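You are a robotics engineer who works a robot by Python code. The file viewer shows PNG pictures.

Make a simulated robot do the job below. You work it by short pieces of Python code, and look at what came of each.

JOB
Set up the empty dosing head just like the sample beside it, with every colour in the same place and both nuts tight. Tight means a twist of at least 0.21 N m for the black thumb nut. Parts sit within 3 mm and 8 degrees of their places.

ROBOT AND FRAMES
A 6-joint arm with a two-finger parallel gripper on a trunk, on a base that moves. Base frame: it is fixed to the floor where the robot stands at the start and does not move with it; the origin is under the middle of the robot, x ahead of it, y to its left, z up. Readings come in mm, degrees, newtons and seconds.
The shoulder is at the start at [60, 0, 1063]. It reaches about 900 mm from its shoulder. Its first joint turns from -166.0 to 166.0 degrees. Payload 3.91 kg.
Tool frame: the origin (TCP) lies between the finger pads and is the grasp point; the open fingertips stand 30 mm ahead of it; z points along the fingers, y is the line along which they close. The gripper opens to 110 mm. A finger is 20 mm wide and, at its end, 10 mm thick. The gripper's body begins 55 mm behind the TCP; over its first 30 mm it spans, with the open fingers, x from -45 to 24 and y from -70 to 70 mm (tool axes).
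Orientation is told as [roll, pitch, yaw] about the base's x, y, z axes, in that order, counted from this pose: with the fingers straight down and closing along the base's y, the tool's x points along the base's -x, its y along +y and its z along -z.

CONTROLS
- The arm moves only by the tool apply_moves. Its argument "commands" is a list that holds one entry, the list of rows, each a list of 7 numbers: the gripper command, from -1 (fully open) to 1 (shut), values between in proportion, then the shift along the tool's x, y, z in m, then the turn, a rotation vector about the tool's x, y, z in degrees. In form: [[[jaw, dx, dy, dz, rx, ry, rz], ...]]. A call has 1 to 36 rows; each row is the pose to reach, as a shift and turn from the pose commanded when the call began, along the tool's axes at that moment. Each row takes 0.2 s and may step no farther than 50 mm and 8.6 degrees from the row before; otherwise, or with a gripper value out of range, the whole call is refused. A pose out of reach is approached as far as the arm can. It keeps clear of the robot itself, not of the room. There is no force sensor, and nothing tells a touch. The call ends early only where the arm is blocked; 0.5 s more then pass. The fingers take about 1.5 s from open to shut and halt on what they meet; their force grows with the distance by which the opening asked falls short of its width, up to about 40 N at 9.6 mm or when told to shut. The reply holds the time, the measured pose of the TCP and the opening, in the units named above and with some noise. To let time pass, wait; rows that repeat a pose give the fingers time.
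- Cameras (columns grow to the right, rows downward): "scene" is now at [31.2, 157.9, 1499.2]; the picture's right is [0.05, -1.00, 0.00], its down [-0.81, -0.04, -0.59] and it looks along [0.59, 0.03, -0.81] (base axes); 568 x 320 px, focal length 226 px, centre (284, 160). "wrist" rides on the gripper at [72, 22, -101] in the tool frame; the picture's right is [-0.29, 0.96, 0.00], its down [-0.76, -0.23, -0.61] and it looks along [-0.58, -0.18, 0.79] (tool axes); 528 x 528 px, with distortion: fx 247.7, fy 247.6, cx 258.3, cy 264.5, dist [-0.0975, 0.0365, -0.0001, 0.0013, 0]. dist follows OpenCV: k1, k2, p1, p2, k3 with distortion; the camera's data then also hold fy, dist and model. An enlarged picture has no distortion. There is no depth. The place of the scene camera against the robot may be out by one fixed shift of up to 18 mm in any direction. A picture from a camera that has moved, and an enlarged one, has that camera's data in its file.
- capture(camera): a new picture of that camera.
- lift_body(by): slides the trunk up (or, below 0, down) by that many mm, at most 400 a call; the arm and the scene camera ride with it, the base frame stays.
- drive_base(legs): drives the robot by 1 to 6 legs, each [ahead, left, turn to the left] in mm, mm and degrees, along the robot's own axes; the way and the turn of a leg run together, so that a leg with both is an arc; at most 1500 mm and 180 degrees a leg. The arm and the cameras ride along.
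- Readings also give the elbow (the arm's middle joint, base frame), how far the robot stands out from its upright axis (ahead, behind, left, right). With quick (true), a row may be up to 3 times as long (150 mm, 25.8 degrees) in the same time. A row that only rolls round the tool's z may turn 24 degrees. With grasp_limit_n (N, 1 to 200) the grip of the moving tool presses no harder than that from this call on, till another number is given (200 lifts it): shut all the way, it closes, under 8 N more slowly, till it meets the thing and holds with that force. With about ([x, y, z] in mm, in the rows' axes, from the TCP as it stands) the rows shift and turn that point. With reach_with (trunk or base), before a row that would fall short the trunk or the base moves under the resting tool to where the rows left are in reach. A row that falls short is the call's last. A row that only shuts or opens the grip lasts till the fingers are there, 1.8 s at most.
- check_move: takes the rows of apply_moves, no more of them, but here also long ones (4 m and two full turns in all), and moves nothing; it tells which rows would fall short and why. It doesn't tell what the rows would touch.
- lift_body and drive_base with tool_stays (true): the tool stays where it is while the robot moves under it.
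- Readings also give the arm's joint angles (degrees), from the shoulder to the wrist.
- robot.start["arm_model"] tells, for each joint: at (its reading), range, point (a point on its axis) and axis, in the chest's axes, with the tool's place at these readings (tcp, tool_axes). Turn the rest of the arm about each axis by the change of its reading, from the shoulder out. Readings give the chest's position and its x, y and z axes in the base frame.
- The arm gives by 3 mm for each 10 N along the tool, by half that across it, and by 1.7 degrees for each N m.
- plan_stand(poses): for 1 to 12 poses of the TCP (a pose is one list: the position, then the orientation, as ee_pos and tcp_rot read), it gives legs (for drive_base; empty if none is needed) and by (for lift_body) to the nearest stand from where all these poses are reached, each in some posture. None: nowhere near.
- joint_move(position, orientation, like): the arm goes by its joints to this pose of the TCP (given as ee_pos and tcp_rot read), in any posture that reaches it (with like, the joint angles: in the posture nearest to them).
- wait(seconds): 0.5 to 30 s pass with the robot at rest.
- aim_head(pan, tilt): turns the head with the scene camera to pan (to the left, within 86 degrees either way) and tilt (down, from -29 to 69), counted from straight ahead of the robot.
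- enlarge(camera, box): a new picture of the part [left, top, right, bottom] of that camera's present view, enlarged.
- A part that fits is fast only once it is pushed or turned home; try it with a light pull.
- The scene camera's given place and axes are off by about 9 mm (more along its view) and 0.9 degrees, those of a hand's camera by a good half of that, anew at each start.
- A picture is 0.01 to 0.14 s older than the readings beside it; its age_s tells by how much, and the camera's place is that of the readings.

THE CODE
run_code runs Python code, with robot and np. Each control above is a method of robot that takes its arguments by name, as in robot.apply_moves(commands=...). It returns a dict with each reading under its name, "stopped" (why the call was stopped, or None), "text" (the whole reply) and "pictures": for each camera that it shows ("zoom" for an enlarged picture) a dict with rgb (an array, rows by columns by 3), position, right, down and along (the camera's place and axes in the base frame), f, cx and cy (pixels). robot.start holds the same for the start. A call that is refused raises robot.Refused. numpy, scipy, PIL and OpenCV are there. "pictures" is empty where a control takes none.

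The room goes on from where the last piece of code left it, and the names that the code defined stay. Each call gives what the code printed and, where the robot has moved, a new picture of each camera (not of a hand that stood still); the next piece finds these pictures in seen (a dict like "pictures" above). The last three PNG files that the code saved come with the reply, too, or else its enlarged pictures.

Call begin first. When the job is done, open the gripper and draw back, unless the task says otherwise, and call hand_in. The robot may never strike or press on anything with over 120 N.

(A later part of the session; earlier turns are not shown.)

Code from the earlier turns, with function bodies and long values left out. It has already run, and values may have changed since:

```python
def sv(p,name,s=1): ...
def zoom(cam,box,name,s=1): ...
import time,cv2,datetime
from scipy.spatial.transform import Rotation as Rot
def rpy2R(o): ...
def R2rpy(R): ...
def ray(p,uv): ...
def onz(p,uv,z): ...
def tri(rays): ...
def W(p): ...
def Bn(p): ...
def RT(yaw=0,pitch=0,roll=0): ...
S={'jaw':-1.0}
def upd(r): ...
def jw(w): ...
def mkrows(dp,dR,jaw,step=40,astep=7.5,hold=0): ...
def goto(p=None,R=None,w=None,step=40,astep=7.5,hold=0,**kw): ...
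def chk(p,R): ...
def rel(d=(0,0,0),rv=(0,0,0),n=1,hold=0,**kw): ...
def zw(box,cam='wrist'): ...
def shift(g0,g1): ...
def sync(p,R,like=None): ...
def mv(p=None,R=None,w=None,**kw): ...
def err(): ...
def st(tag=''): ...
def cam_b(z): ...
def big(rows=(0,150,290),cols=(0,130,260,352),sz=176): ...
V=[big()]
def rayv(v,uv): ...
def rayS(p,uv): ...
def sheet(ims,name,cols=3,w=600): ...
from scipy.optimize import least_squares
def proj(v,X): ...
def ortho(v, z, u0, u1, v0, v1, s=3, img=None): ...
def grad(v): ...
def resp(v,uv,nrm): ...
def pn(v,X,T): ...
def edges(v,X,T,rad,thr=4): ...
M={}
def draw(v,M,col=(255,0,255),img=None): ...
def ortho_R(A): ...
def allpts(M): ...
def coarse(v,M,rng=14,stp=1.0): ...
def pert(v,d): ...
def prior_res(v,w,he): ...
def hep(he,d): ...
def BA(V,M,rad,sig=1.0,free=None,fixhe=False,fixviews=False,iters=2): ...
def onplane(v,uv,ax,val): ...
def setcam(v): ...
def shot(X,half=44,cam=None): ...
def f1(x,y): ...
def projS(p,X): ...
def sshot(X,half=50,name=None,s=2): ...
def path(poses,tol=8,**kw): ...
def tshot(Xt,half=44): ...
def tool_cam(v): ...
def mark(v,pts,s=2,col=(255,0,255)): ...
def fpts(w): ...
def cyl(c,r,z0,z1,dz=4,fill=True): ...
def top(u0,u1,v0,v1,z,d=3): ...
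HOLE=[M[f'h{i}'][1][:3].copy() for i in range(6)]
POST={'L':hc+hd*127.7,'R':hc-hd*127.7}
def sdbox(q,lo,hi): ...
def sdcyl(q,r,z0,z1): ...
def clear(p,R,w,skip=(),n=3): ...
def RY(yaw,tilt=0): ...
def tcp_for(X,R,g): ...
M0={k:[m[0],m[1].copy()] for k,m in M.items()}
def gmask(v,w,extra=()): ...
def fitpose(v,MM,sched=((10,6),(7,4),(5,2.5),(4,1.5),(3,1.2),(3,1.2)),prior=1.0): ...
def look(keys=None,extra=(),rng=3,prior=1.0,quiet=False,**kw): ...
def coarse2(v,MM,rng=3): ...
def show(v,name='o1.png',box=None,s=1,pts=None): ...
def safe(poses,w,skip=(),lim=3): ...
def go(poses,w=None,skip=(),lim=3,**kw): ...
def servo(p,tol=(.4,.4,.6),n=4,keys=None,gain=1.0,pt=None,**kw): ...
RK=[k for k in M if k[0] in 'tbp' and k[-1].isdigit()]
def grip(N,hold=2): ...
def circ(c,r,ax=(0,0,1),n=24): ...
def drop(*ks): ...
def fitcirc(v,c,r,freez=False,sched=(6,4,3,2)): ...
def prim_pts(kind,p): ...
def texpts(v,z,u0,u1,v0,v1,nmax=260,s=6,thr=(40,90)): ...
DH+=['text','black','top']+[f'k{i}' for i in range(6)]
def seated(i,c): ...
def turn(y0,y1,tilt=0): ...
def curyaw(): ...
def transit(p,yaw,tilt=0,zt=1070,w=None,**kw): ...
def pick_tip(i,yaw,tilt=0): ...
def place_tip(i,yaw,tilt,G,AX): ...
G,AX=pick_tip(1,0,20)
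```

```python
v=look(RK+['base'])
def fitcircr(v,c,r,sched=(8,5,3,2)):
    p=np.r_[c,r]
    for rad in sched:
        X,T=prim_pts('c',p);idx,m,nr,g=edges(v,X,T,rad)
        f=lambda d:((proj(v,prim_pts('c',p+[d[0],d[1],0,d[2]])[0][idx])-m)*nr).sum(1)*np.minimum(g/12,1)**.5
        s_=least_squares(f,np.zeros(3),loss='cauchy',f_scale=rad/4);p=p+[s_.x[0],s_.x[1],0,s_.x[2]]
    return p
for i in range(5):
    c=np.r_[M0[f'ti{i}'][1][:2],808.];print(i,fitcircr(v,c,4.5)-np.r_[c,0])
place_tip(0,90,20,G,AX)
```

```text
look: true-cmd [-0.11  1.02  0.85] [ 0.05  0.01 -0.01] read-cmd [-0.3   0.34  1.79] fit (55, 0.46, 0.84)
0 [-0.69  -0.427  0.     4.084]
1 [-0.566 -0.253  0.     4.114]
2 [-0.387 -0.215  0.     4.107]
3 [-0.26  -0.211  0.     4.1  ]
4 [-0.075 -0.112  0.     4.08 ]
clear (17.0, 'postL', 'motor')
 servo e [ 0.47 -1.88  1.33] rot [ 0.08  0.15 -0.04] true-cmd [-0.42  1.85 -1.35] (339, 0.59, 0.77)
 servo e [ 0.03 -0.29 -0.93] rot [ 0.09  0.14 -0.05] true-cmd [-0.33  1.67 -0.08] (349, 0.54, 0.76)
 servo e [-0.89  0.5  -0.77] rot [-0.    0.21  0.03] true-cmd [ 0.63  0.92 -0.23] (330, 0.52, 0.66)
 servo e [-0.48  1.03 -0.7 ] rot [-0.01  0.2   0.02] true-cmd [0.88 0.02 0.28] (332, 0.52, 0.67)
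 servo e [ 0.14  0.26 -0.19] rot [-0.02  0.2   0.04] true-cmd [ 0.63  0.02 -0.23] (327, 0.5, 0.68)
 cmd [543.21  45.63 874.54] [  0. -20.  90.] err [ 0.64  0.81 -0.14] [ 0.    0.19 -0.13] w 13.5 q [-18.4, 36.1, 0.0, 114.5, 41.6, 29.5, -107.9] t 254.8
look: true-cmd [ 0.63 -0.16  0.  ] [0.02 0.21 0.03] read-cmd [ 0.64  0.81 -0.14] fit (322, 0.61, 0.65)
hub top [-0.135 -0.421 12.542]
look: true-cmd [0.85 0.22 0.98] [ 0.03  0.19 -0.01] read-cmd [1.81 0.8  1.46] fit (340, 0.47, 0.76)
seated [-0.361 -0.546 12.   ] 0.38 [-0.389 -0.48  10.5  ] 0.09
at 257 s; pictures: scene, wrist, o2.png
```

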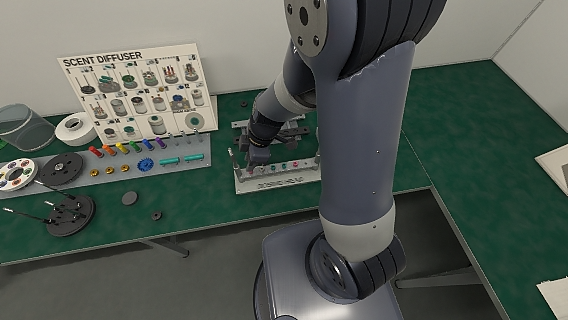

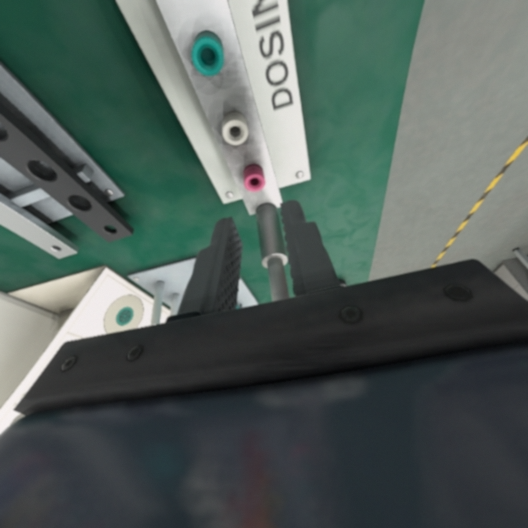

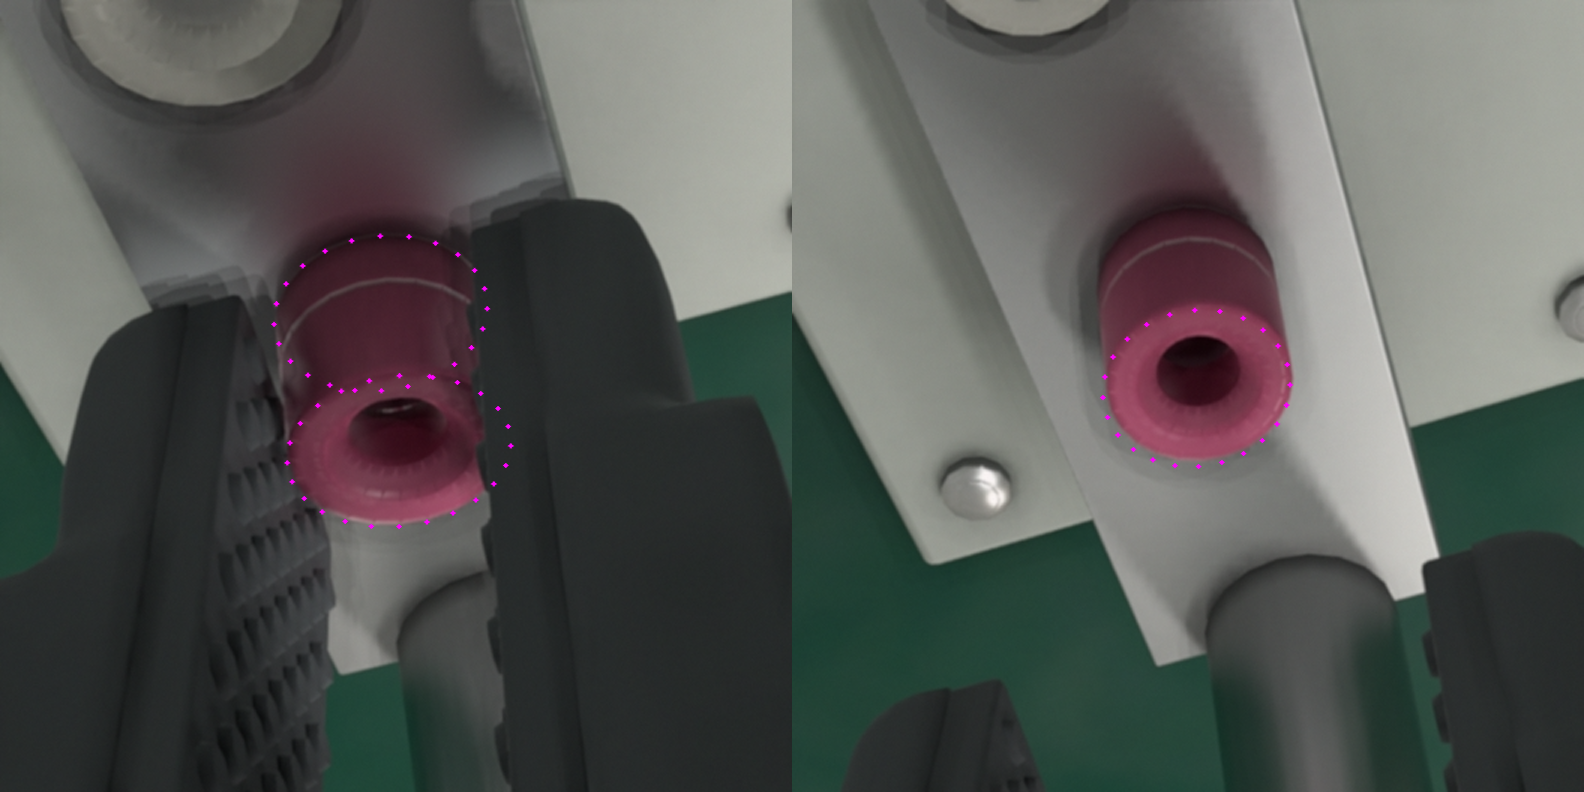

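```python
for i in range(5):
    M[f'rh{i}']=['c',np.r_[M0[f'ti{i}'][1][:2],808.,4.1]];RK.append(f'rh{i}')
G,AX=pick_tip(5,0,20)
print(chk(HOLE[5]+[0,0,12]-RY(-90,20)@G,RY(-90,20)))
```

```text
clear (19.1, 'postL', 'motor')
 servo e [ 1.19 -1.66  0.33] rot [-0.    0.03  0.09] true-cmd [-1.18  1.65 -0.33] (117, 0.28, 0.79)
 servo e [-0.28 -0.51 -0.33] rot [0.01 0.02 0.09] true-cmd [-0.61  1.75  0.33] (119, 0.31, 0.78)
 servo e [-0.46  0.18 -0.08] rot [0.01 0.01 0.07] true-cmd [-0.43  1.06  0.41] (117, 0.34, 0.8)
grip cmd [ 566.04 -430.66  841.15] [  0. -20.   0.] err [-0.55  0.31  1.45] [0.19 0.   0.17] w 13.5 q [49.1, 46.6, 0.0, 101.1, 39.6, 23.9, -84.2] t 266.7
 cmd [ 566.04 -430.66  886.15] [  0. -20.   0.] err [-0.44  1.45  0.85] [0.28 0.1  0.1 ] w 13.5 q [49.0, 40.1, 0.0, 101.1, 31.9, 29.3, -75.5] t 269.1
G [ 0.458  0.    22.917] [ 0.342 -0.     0.94 ]
every row is in reach
at 269 s; pictures: scene, wrist, o1.png
```

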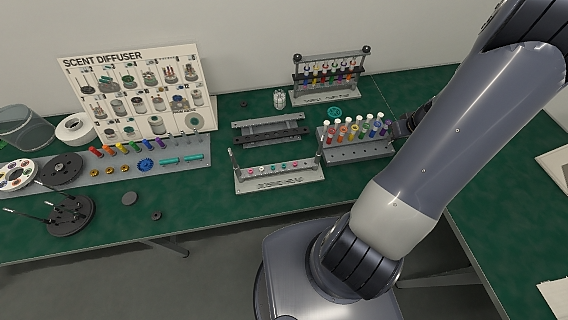

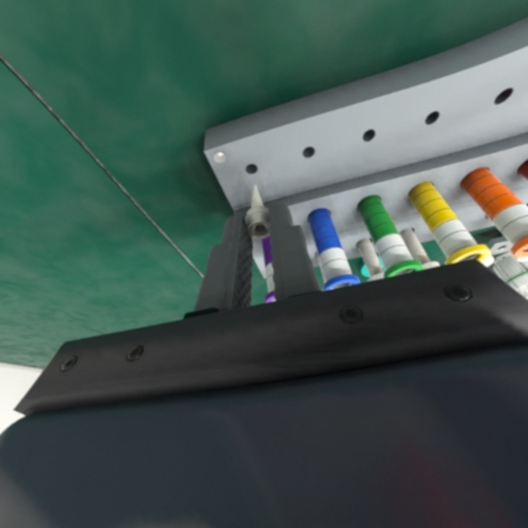

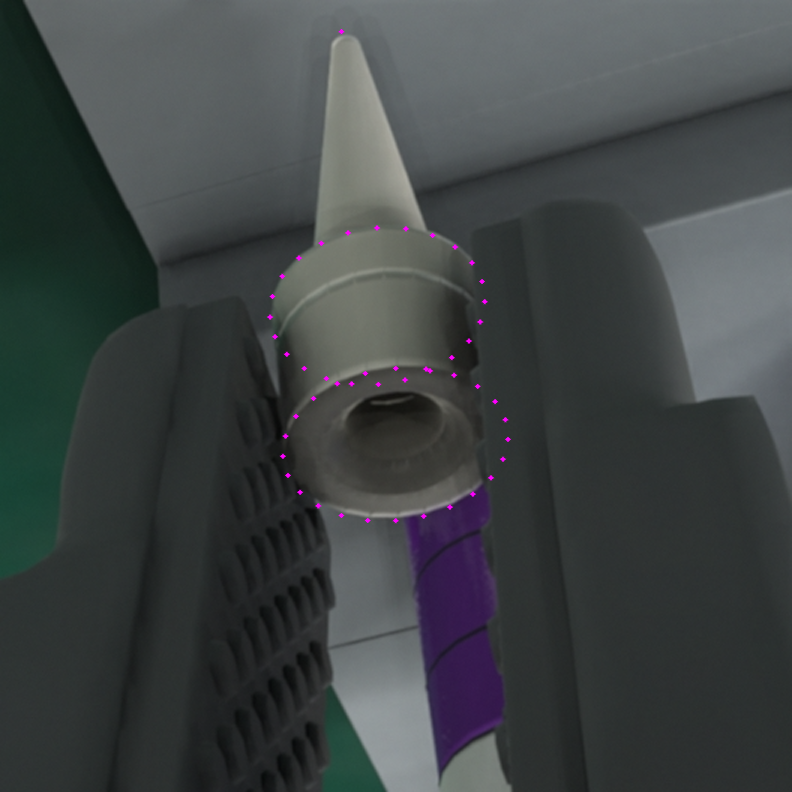

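```python
place_tip(5,-90,20,G,AX)
transit([590,-40,1050],0,0,w=110)
vA=look(DH);show(vA,'o1.png');
```

```text
clear (16.0, 'postR', 'motor')
 servo e [ 1.22 -0.12  0.41] rot [0.01 0.14 0.  ] true-cmd [-1.17  0.11 -0.41] (341, 0.56, 0.71)
 servo e [-0.    0.52  0.73] rot [-0.02  0.15  0.01] true-cmd [-0.85 -0.51 -0.73] (341, 0.58, 0.71)
 servo e [-0.52  0.37  0.81] rot [-0.02  0.15 -0.  ] true-cmd [-0.34 -0.36 -0.82] (279, 0.58, 0.7)
 servo e [-0.59  0.35  0.65] rot [-0.    0.15  0.  ] true-cmd [ 0.13 -0.62 -1.26] (279, 0.56, 0.7)
 servo e [-0.05 -0.42 -0.  ] rot [ 0.01  0.15 -0.01] true-cmd [ 0.03 -0.13 -0.61] (289, 0.59, 0.69)
 cmd [ 544.45 -117.32  874.71] [  0. -20. -90.] err [ 0.67 -0.82 -0.41] [-0.1   0.28 -0.1 ] w 13.5 q [-14.5, 35.5, 0.0, 115.6, -31.6, 38.8, 131.2] t 279.1
look: true-cmd [ 0.08 -0.65  0.14] [ 0.03  0.14 -0.01] read-cmd [ 0.67 -0.82 -0.41] fit (270, 0.62, 0.68)
hub top [ 0.101 -0.102 13.049]
look: true-cmd [-0.77  0.29 -0.  ] [-0.08 -0.02 -0.05] read-cmd [-0.7  -0.19  1.29] fit (334, 0.55, 0.75)
seated [ 0.006  0.947 12.   ] 0.33 [-0.057  0.557 10.5  ] 0.15
look: true-cmd [ 0.02 -0.04 -0.44] [-0.1   0.04 -0.01] read-cmd [-0.12  0.68 -0.7 ] fit (897, 0.18, 0.93)
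at 287 s; pictures: scene, wrist, o2.png, o1.png
```

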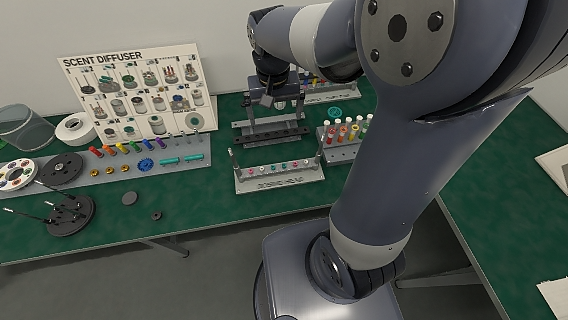

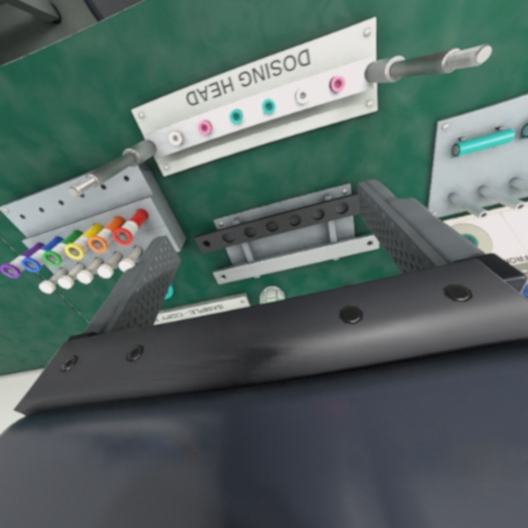

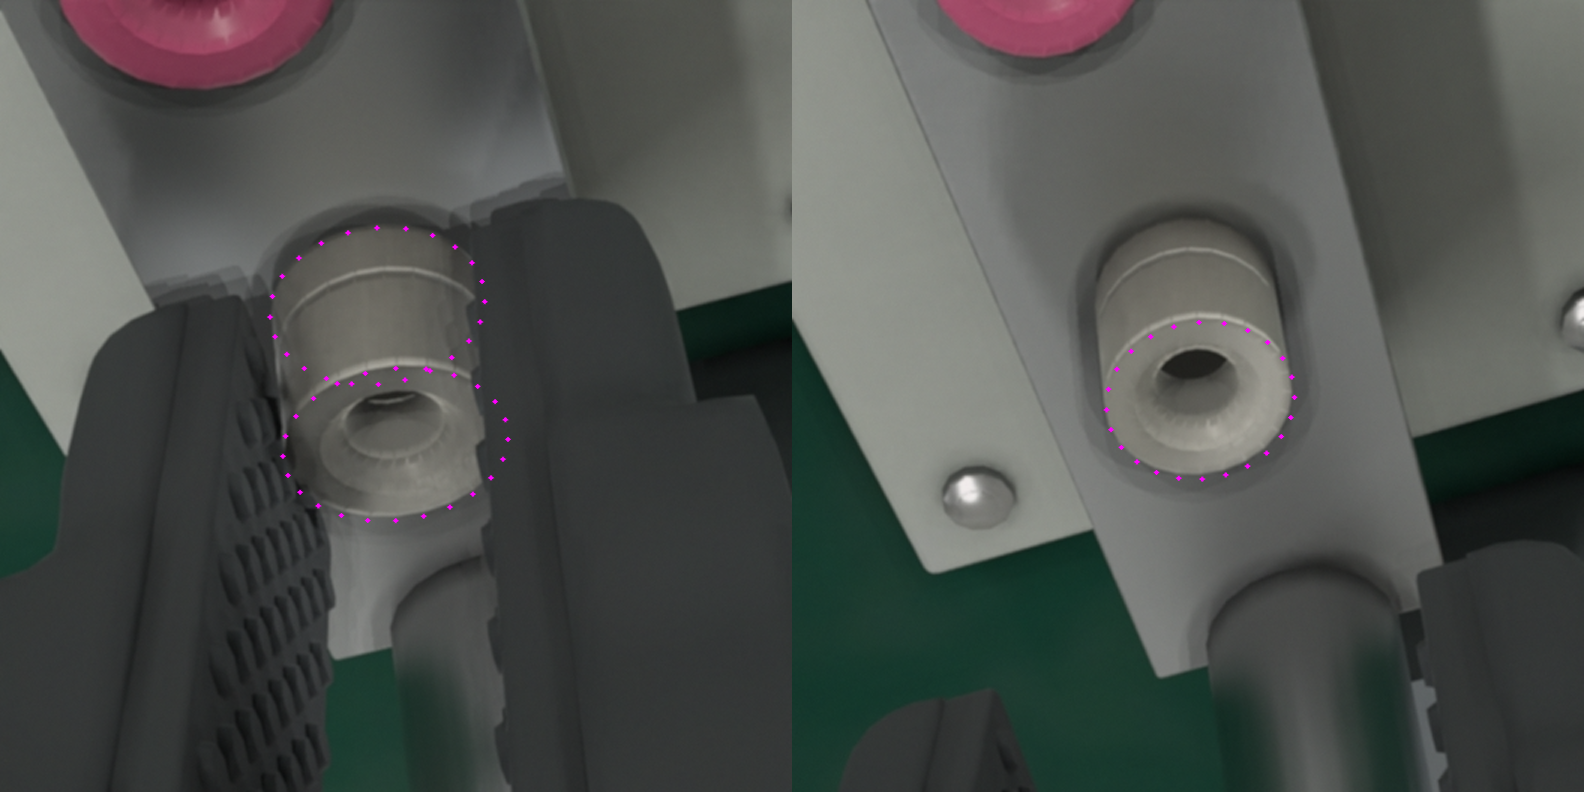

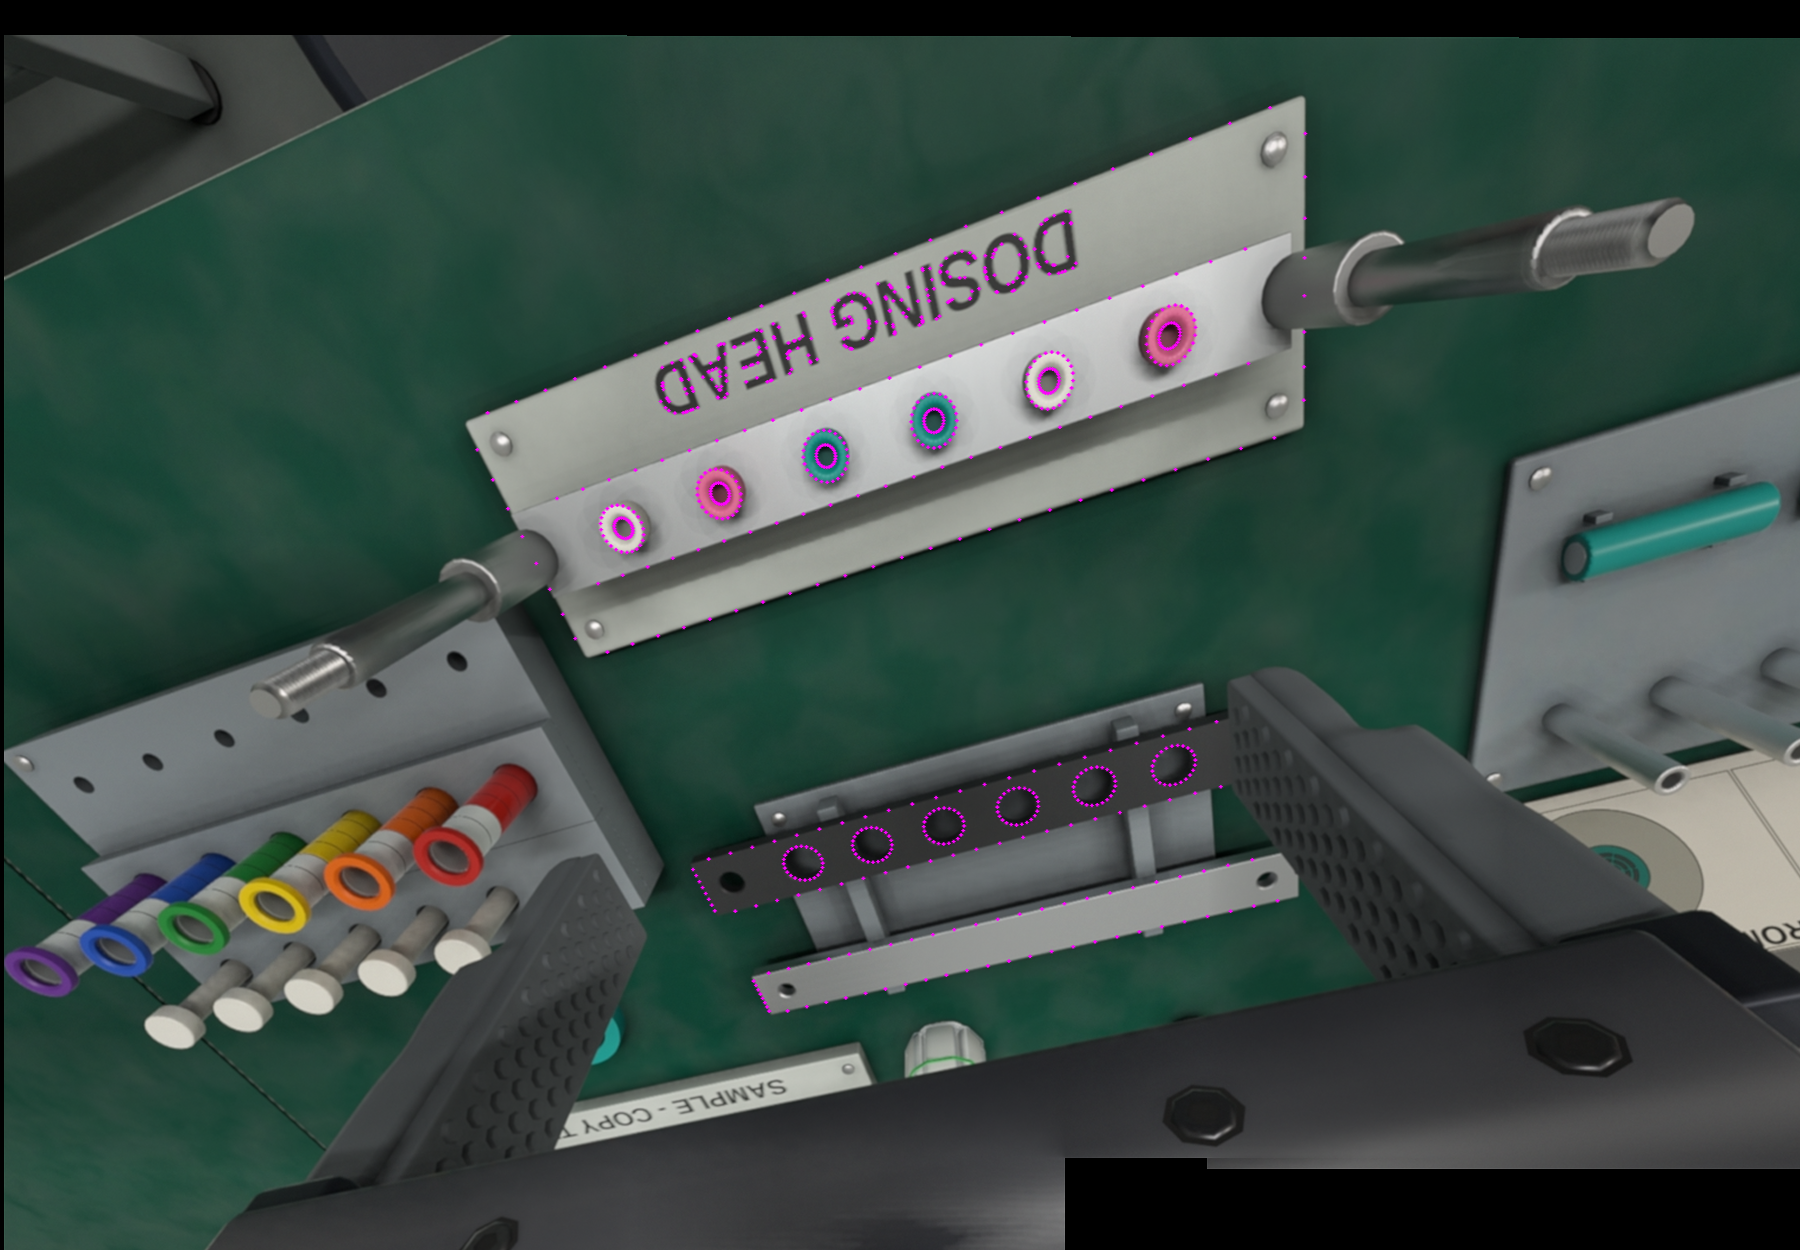

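```python
MP={'uL':['c',np.r_[POST['L'][:2],986.,3.3]],'uR':['c',np.r_[POST['R'][:2],986.,3.3]]}
VV=V+[vA]
for rad,sig in[(4,2.5),(3,2),(3,1.5),(2.5,1.2)]: print(BA(VV,MP,rad,sig,fixhe=True,fixviews=True))
print(MP,POST)
ims=[]
for i in(0,1,7,9,10,13,5,4,15):
    v=VV[i]
    for k in 'LR':
        c=MP['u'+k][1][:3];q=proj(v,c)
        if not(100<q[0]<1700 and 100<q[1]<1100) or (v['Rc'][:,2]@(c-v['C']))<0: continue
        q=q.astype(int);w_=dict(v,img=v['img'][q[1]-90:q[1]+90,q[0]-90:q[0]+90],cx=v['cx']-q[0]+90,cy=v['cy']-q[1]+90)
        ims.append(mark(w_,np.vstack([circ(c,MP['u'+k][1][3]),circ(c-[0,0,24],5.5,n=16)]),2.5))
sheet(ims,'o1.png',4,450)
```

```text
(304, np.float64(0.5486246003192761), np.float64(0.7039473684210527))
(300, np.float64(0.38291608467811805), np.float64(0.8833333333333333))
(300, np.float64(0.3600089252070131), np.float64(0.8766666666666667))
(299, np.float64(0.34402630659720657), np.float64(0.8795986622073578))
{'uL': ['c', array([543.801,  92.164, 986.432,   3.013])], 'uR': ['c', array([ 544.421, -163.168,  986.498,    3.038])]} {'L': array([543.79 ,  92.203, 840.062]), 'R': array([ 544.47 , -163.196,  840.062])}
at 287 s; pictures: o1.png
```

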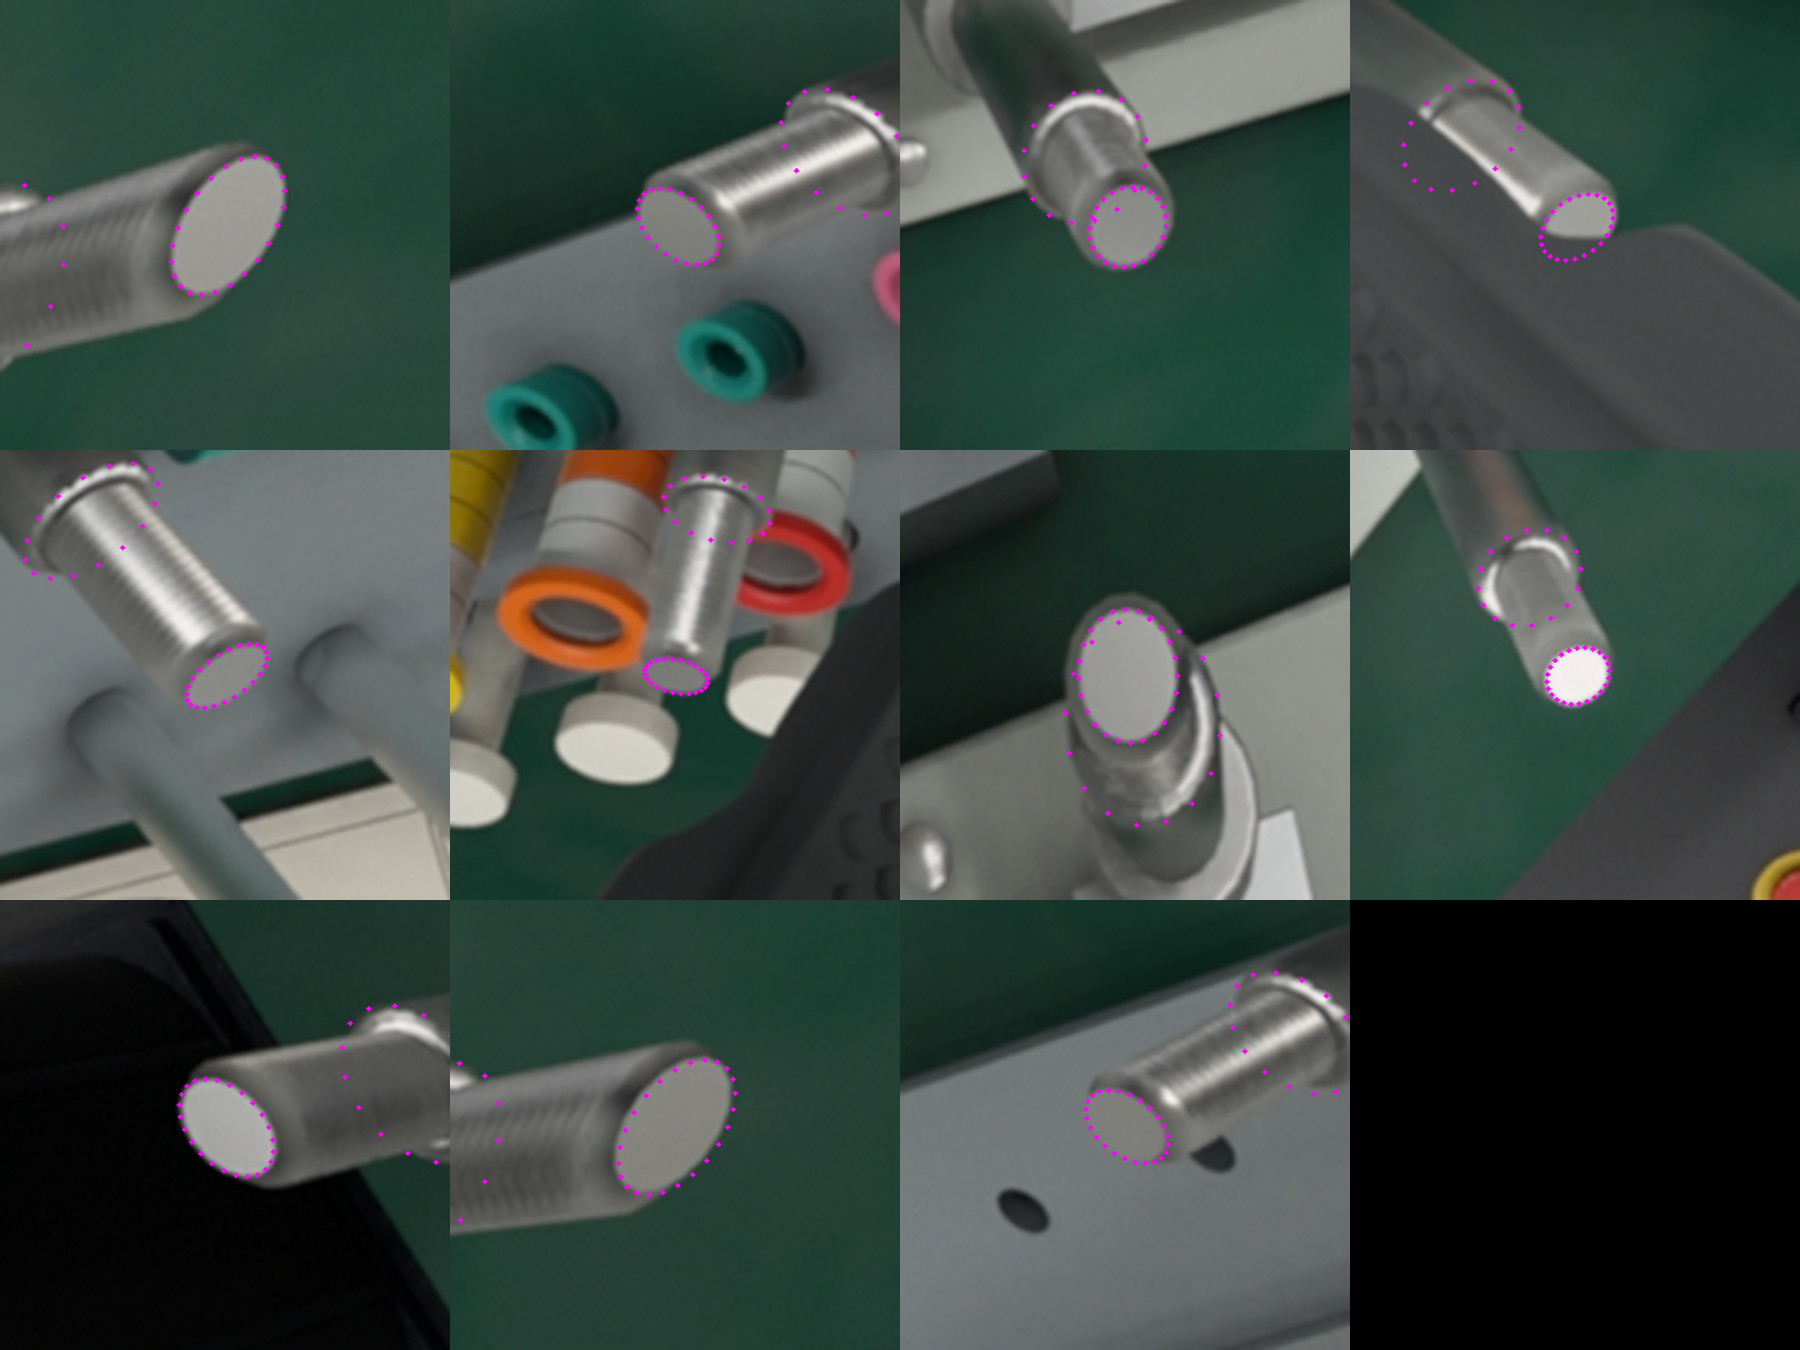

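```python
M.update(MP);DH+=['uL','uR']
# more fixed landmarks: tray plate, rack steps, sample base
MX={'tray':['r',np.array([737.5,-35.5,784,57.,110,.26])]}
for uv in[(754,805),(1202,684)]: print(onplane(vA,uv,2,784))
for uv in[(1022,1210)]: pass
v=V[11]
sv(draw(V[14],MX),'o2.png',0.7)
kc=(M['kL'][1][:3]+M['kR'][1][:3])/2;kc[2]=805.7;kd=M['kL'][1][:2]-M['kR'][1][:2];kyaw=np.degrees(np.arctan2(-kd[0],kd[1]));print(kc,kyaw)
BK=[f'k{i}' for i in range(6)]+['kL','kR','black']
print(transit([*kc[:2],850],90+kyaw+.15,0,w=48))
v=servo([*kc[:2],850],keys=BK+['top','sL','sR','base','plate'],tol=(.6,.6,1),n=2);show(v,s=.8)
```

```text
[ 678.561 -144.017  784.   ]
[678.937  74.22  784.   ]
[704.826 -36.314 805.7  ] 0.46901881486531893
(14.0, 'top', 'tip')
 servo e [ 0.64  0.65 -0.73] rot [-0.05 -0.01  0.05] true-cmd [-0.64 -0.65  0.73] (162, 0.96, 0.51)
 servo e [-0.17  0.05  0.3 ] rot [-0.04  0.06  0.03] true-cmd [-0.31 -0.53  0.24] (159, 1.05, 0.48)
at 293 s; pictures: scene, wrist, o2.png, o1.png
```

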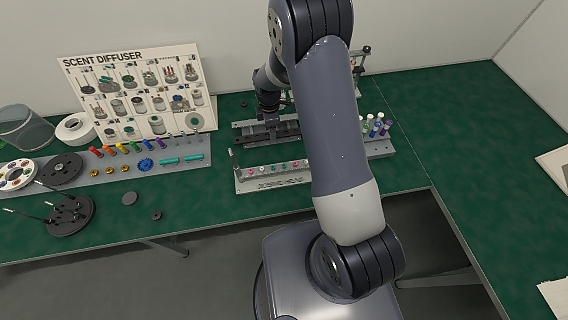

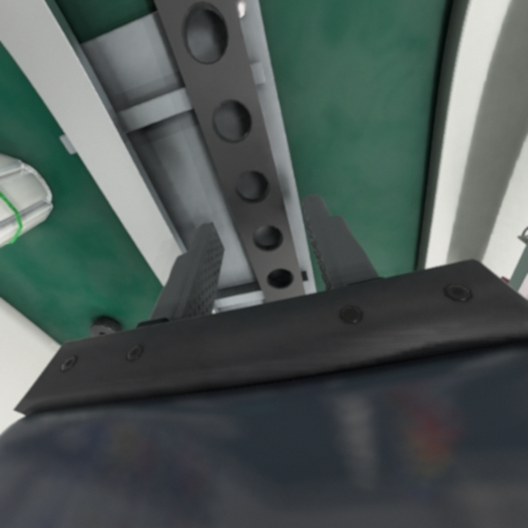

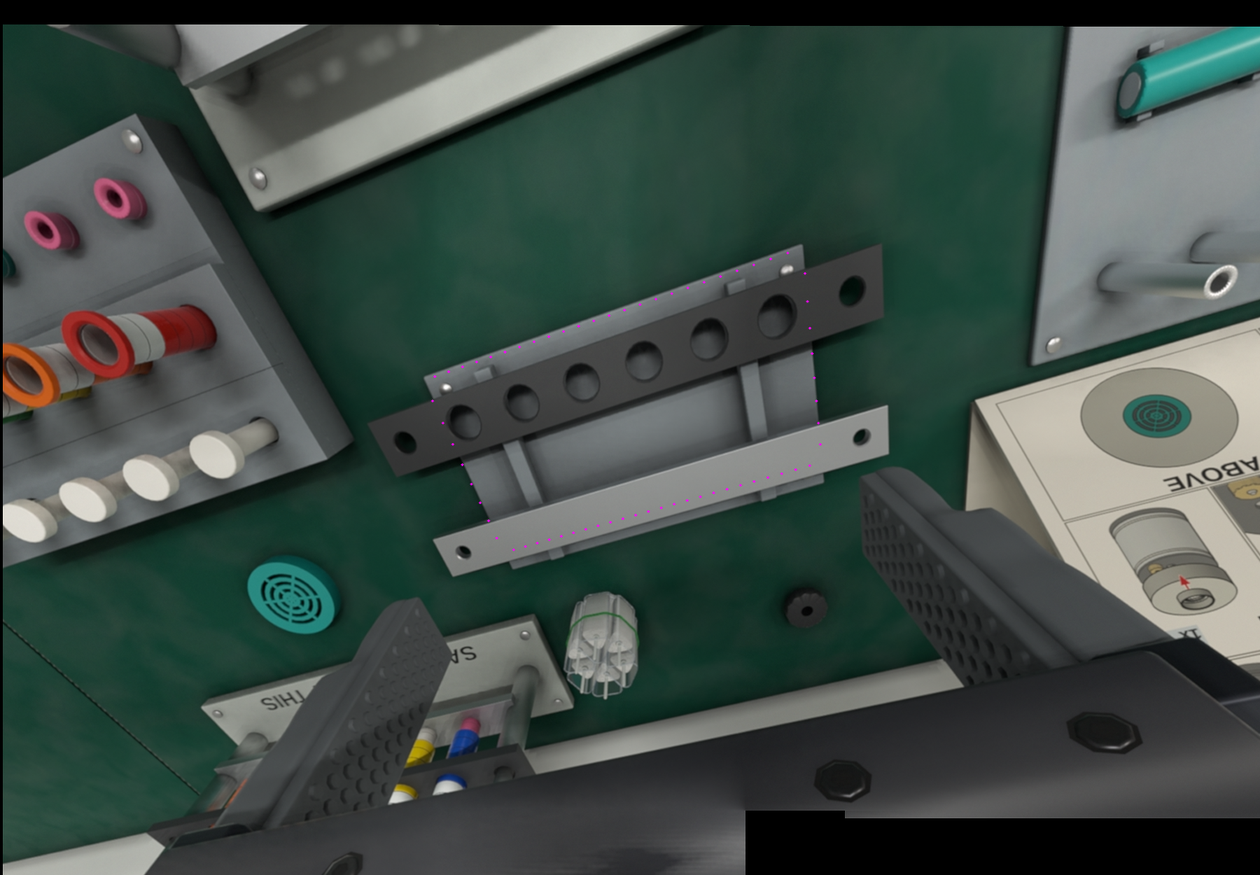

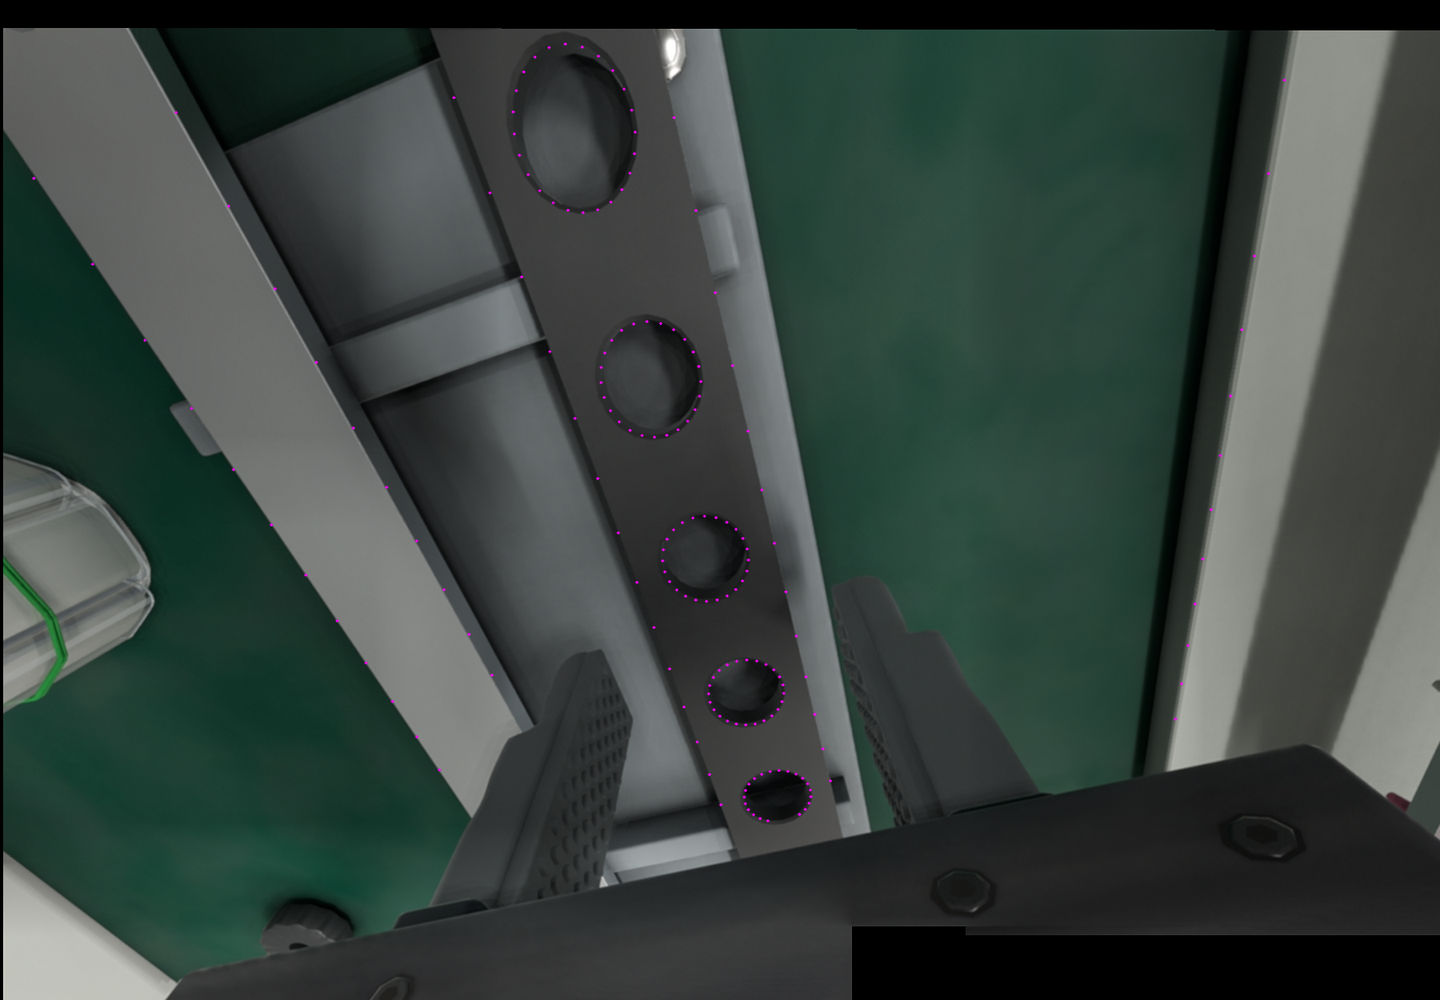

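```python
mv(S['c']+[0,0,-25.5],step=8,hold=2)
v=servo([*kc[:2],824.3],keys=BK+['top','sL','sR','base','plate'],tol=(.6,.6,1),n=2)
vg0=v
grip(35)
vg=look(['top','base','plate']+BK)
mv(S['c']+[0,0,40],step=8,hold=2);st()
drop(*BK);DH=[k for k in DH if k in M]
vh=look(DH+['sL','sR'],extra=[([-150,-17,17],[150,17,27])])
sv(np.clip(vh['img'][:1150,400:1300].astype(np.float32)*1.8,0,255).astype(np.uint8),'o1.png',1.4)
```

```text
servo e [-0.7  -1.79  0.07] rot [-0.    0.02 -0.08] true-cmd [0.22 1.3  0.28] (112, 0.95, 0.52)
 servo e [-0.54 -0.02  0.52] rot [ 0.    0.   -0.06] true-cmd [ 0.59  0.87 -0.17] (113, 1.13, 0.46)
grip cmd [704.78 -37.17 823.95] [ 0.    0.   90.62] err [ 0.52  0.98 -0.25] [-0.2   0.2  -0.12] w 31.6 q [-11.0, 54.4, 0.0, 83.5, -0.1, 42.2, -79.2] t 296.5
look: true-cmd [0.16 0.47 0.2 ] [ 0.02 -0.07 -0.09] read-cmd [ 0.52  0.98 -0.25] fit (110, 0.97, 0.51)
 cmd [704.78 -37.17 863.95] [ 0.    0.   90.62] err [-0.65  1.85 -0.15] [-0.2   0.2  -0.12] w 31.6 q [-11.0, 49.5, 0.0, 83.8, -0.1, 46.7, -79.1] t 298.2
look: true-cmd [-0.53  0.52 -0.22] [-0.    0.05  0.01] read-cmd [-0.65  1.85 -0.15] fit (57, 0.68, 0.72)
at 298 s; pictures: scene, wrist, o1.png
```

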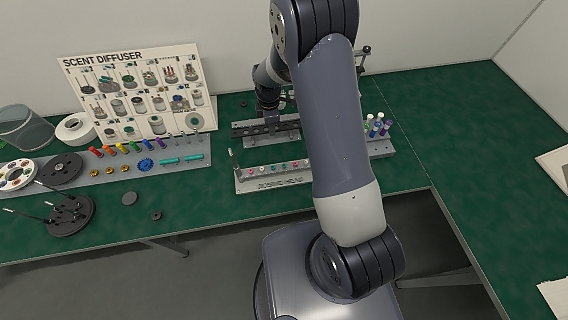

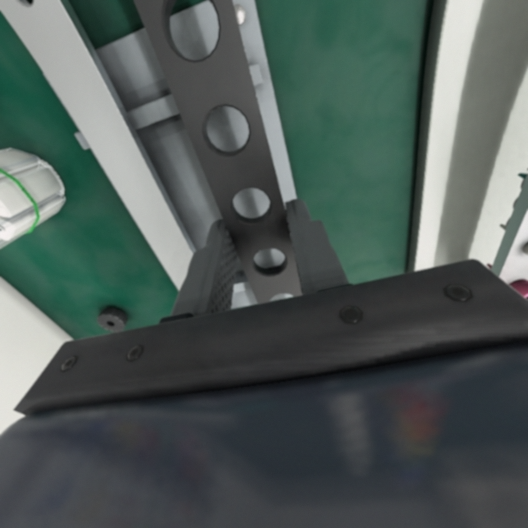

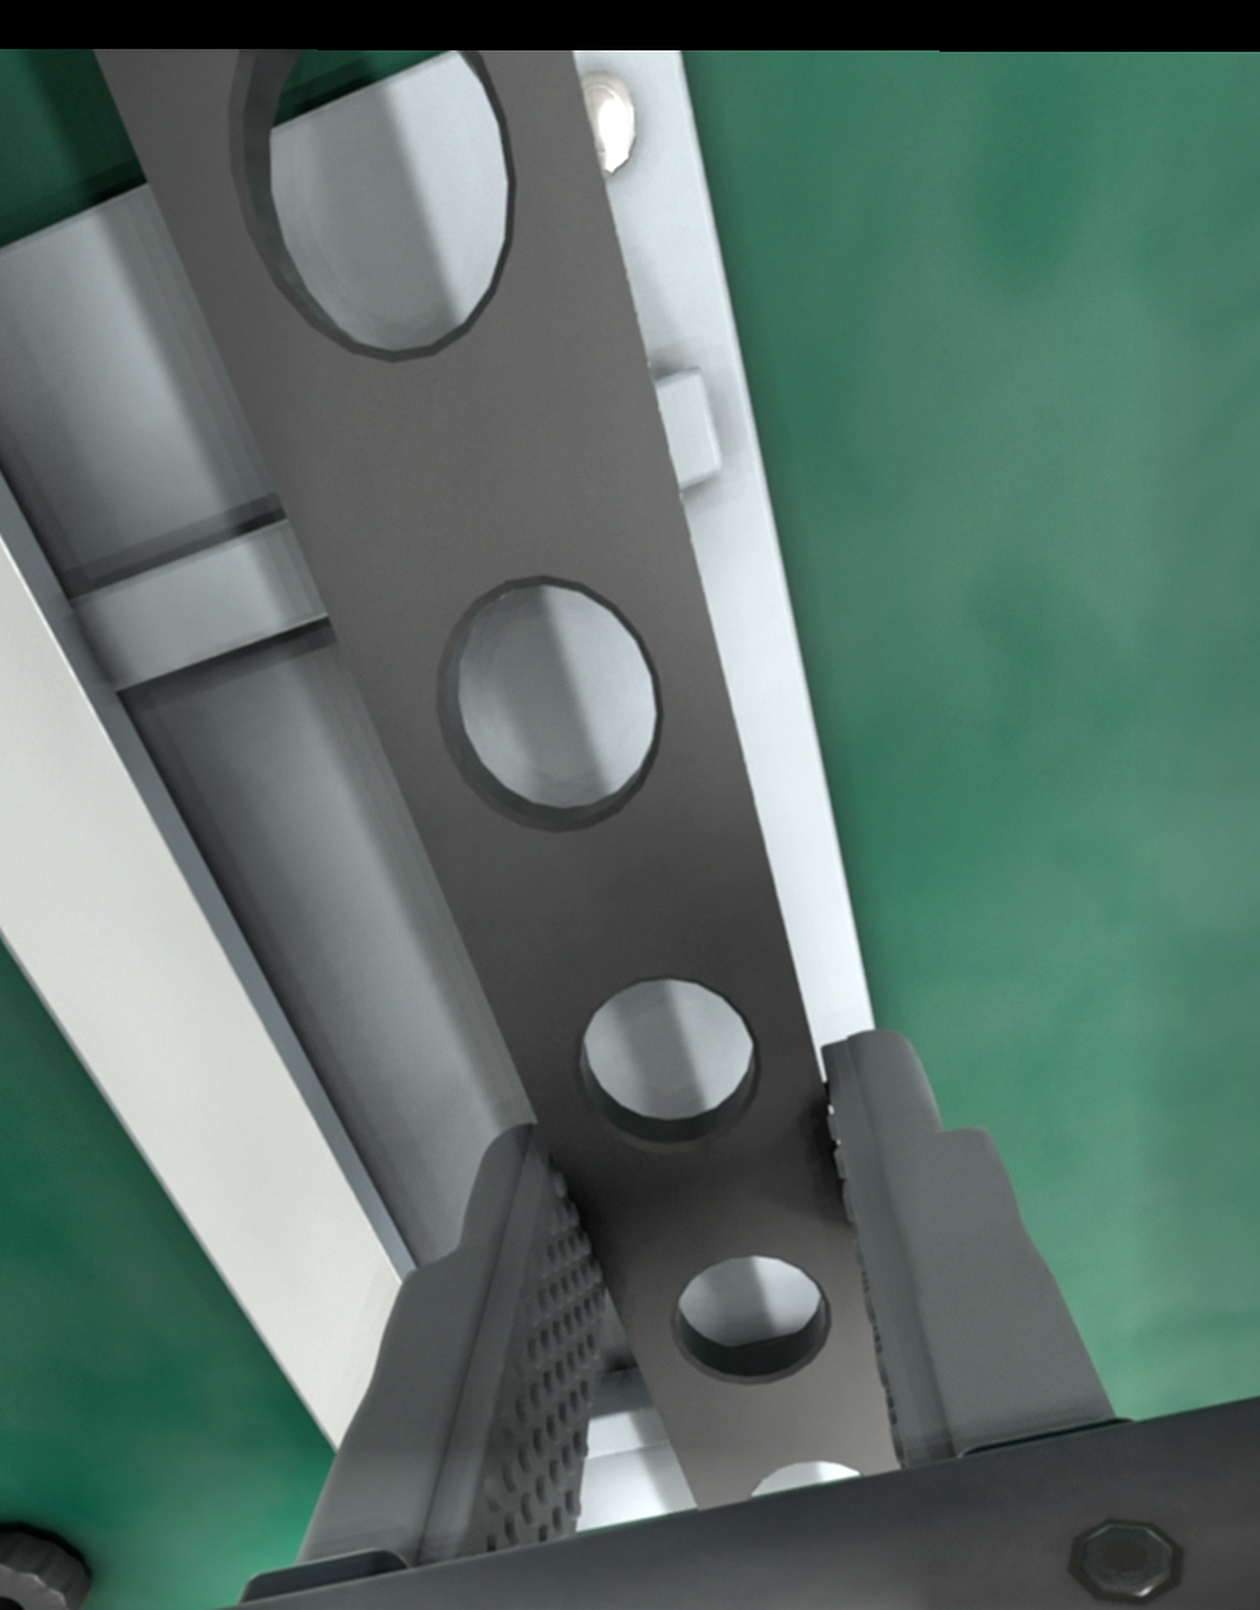

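```python
def fitobj(v,model,x0,sched=((8,4),(6,3),(4,2),(3,1.5),(3,1.2)),sig0=None,thr=1.5,gs=6):
    """model(x)->(X,T) in the frame of v; returns refined x"""
    x=np.array(x0,float);sig0=np.full(len(x),3.) if sig0 is None else np.array(sig0,float)
    for rad,sig in sched:
        X,T=model(x);idx,m,nr,g=edges(v,X,T,rad,thr);g=np.minimum(g/gs,1)
        for it in range(2):
            f=lambda x:((proj(v,model(x)[0][idx])-m)*nr).sum(1)
            r=f(x);J=np.stack([(f(x+e*1e-3)-r)*1e3 for e in np.eye(len(x))],1);w=g/(1+(r/sig)**2)**2/1.5**2
            x=x-np.linalg.solve(J.T@(J*w[:,None])+np.diag(1/sig0**2),J.T@(w*r)+(x-x0)/sig0**2)
    return x,(len(r),round(float(np.median(np.abs(r))),2),round(float((np.abs(r)<1).mean()),2))
def circXT(c,r,n=36,a0=0,a1=360):
    a=np.radians(np.linspace(a0,a1,n,endpoint=False));e=np.stack([np.cos(a),np.sin(a),0*a],1)
    return np.array(c)+r*e,np.stack([-e[:,1],e[:,0],0*a],1)
def lineXT(a,b,n):
    a,b=np.array(a,float),np.array(b,float);return a+(b-a)*np.linspace(0,1,n)[:,None],np.tile((b-a)/np.linalg.norm(b-a),(n,1))
def place(parts,x):
    X=np.vstack([p[0] for p in parts]);T=np.vstack([p[1] for p in parts]);R=Rot.from_rotvec(x[3:6],degrees=True).as_matrix()
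    return X@R.T+x[:3],T@R.T
def kbar(x):
    ps=[circXT([s*35.92,0,0],x[6]) for s in(2.5,1.5,.5,-.5)]+[lineXT([-50,-16.0,0],[98,-16.0,0],60),lineXT([-50,x[7],0],[98,x[7],0],60)]
    return place(ps,x)
th=tool_cam(vh);th['mask']=gmask(vh,S['w'])
g0=(kc+[0,0,.3]-vg['pt'])@vg['Rt'];print(g0)
xb,q=fitobj(th,kbar,[*g0,0,0,0,10.2,16.0],sig0=[2,2,1,.5,.5,1,1,.1]);print(xb,q)
def dots(v,X,gain=1,s=1,col=(255,0,255),T=None):
    im=cv2.resize(np.clip(v['img'].astype(np.float32)*gain,0,255).astype(np.uint8),None,fx=s,fy=s,interpolation=cv2.INTER_CUBIC)
    for q in proj(v,X):
        q=(q+.5)*s-.5
        if np.abs(q).max()<1e4: cv2.circle(im,(int(q[0]*16),int(q[1]*16)),22,col,-1,cv2.LINE_AA,4)
    return im
sv(dots(th,kbar(xb)[0],1.8,1.4)[:1600,650:1700],'o1.png')
```

```text
[-0.382  0.133 18.155]
[-0.695  0.063 17.819 -0.312 -0.085 -0.015 10.211 15.953] (202, 0.43, 0.79)
at 298 s; pictures: o1.png
```

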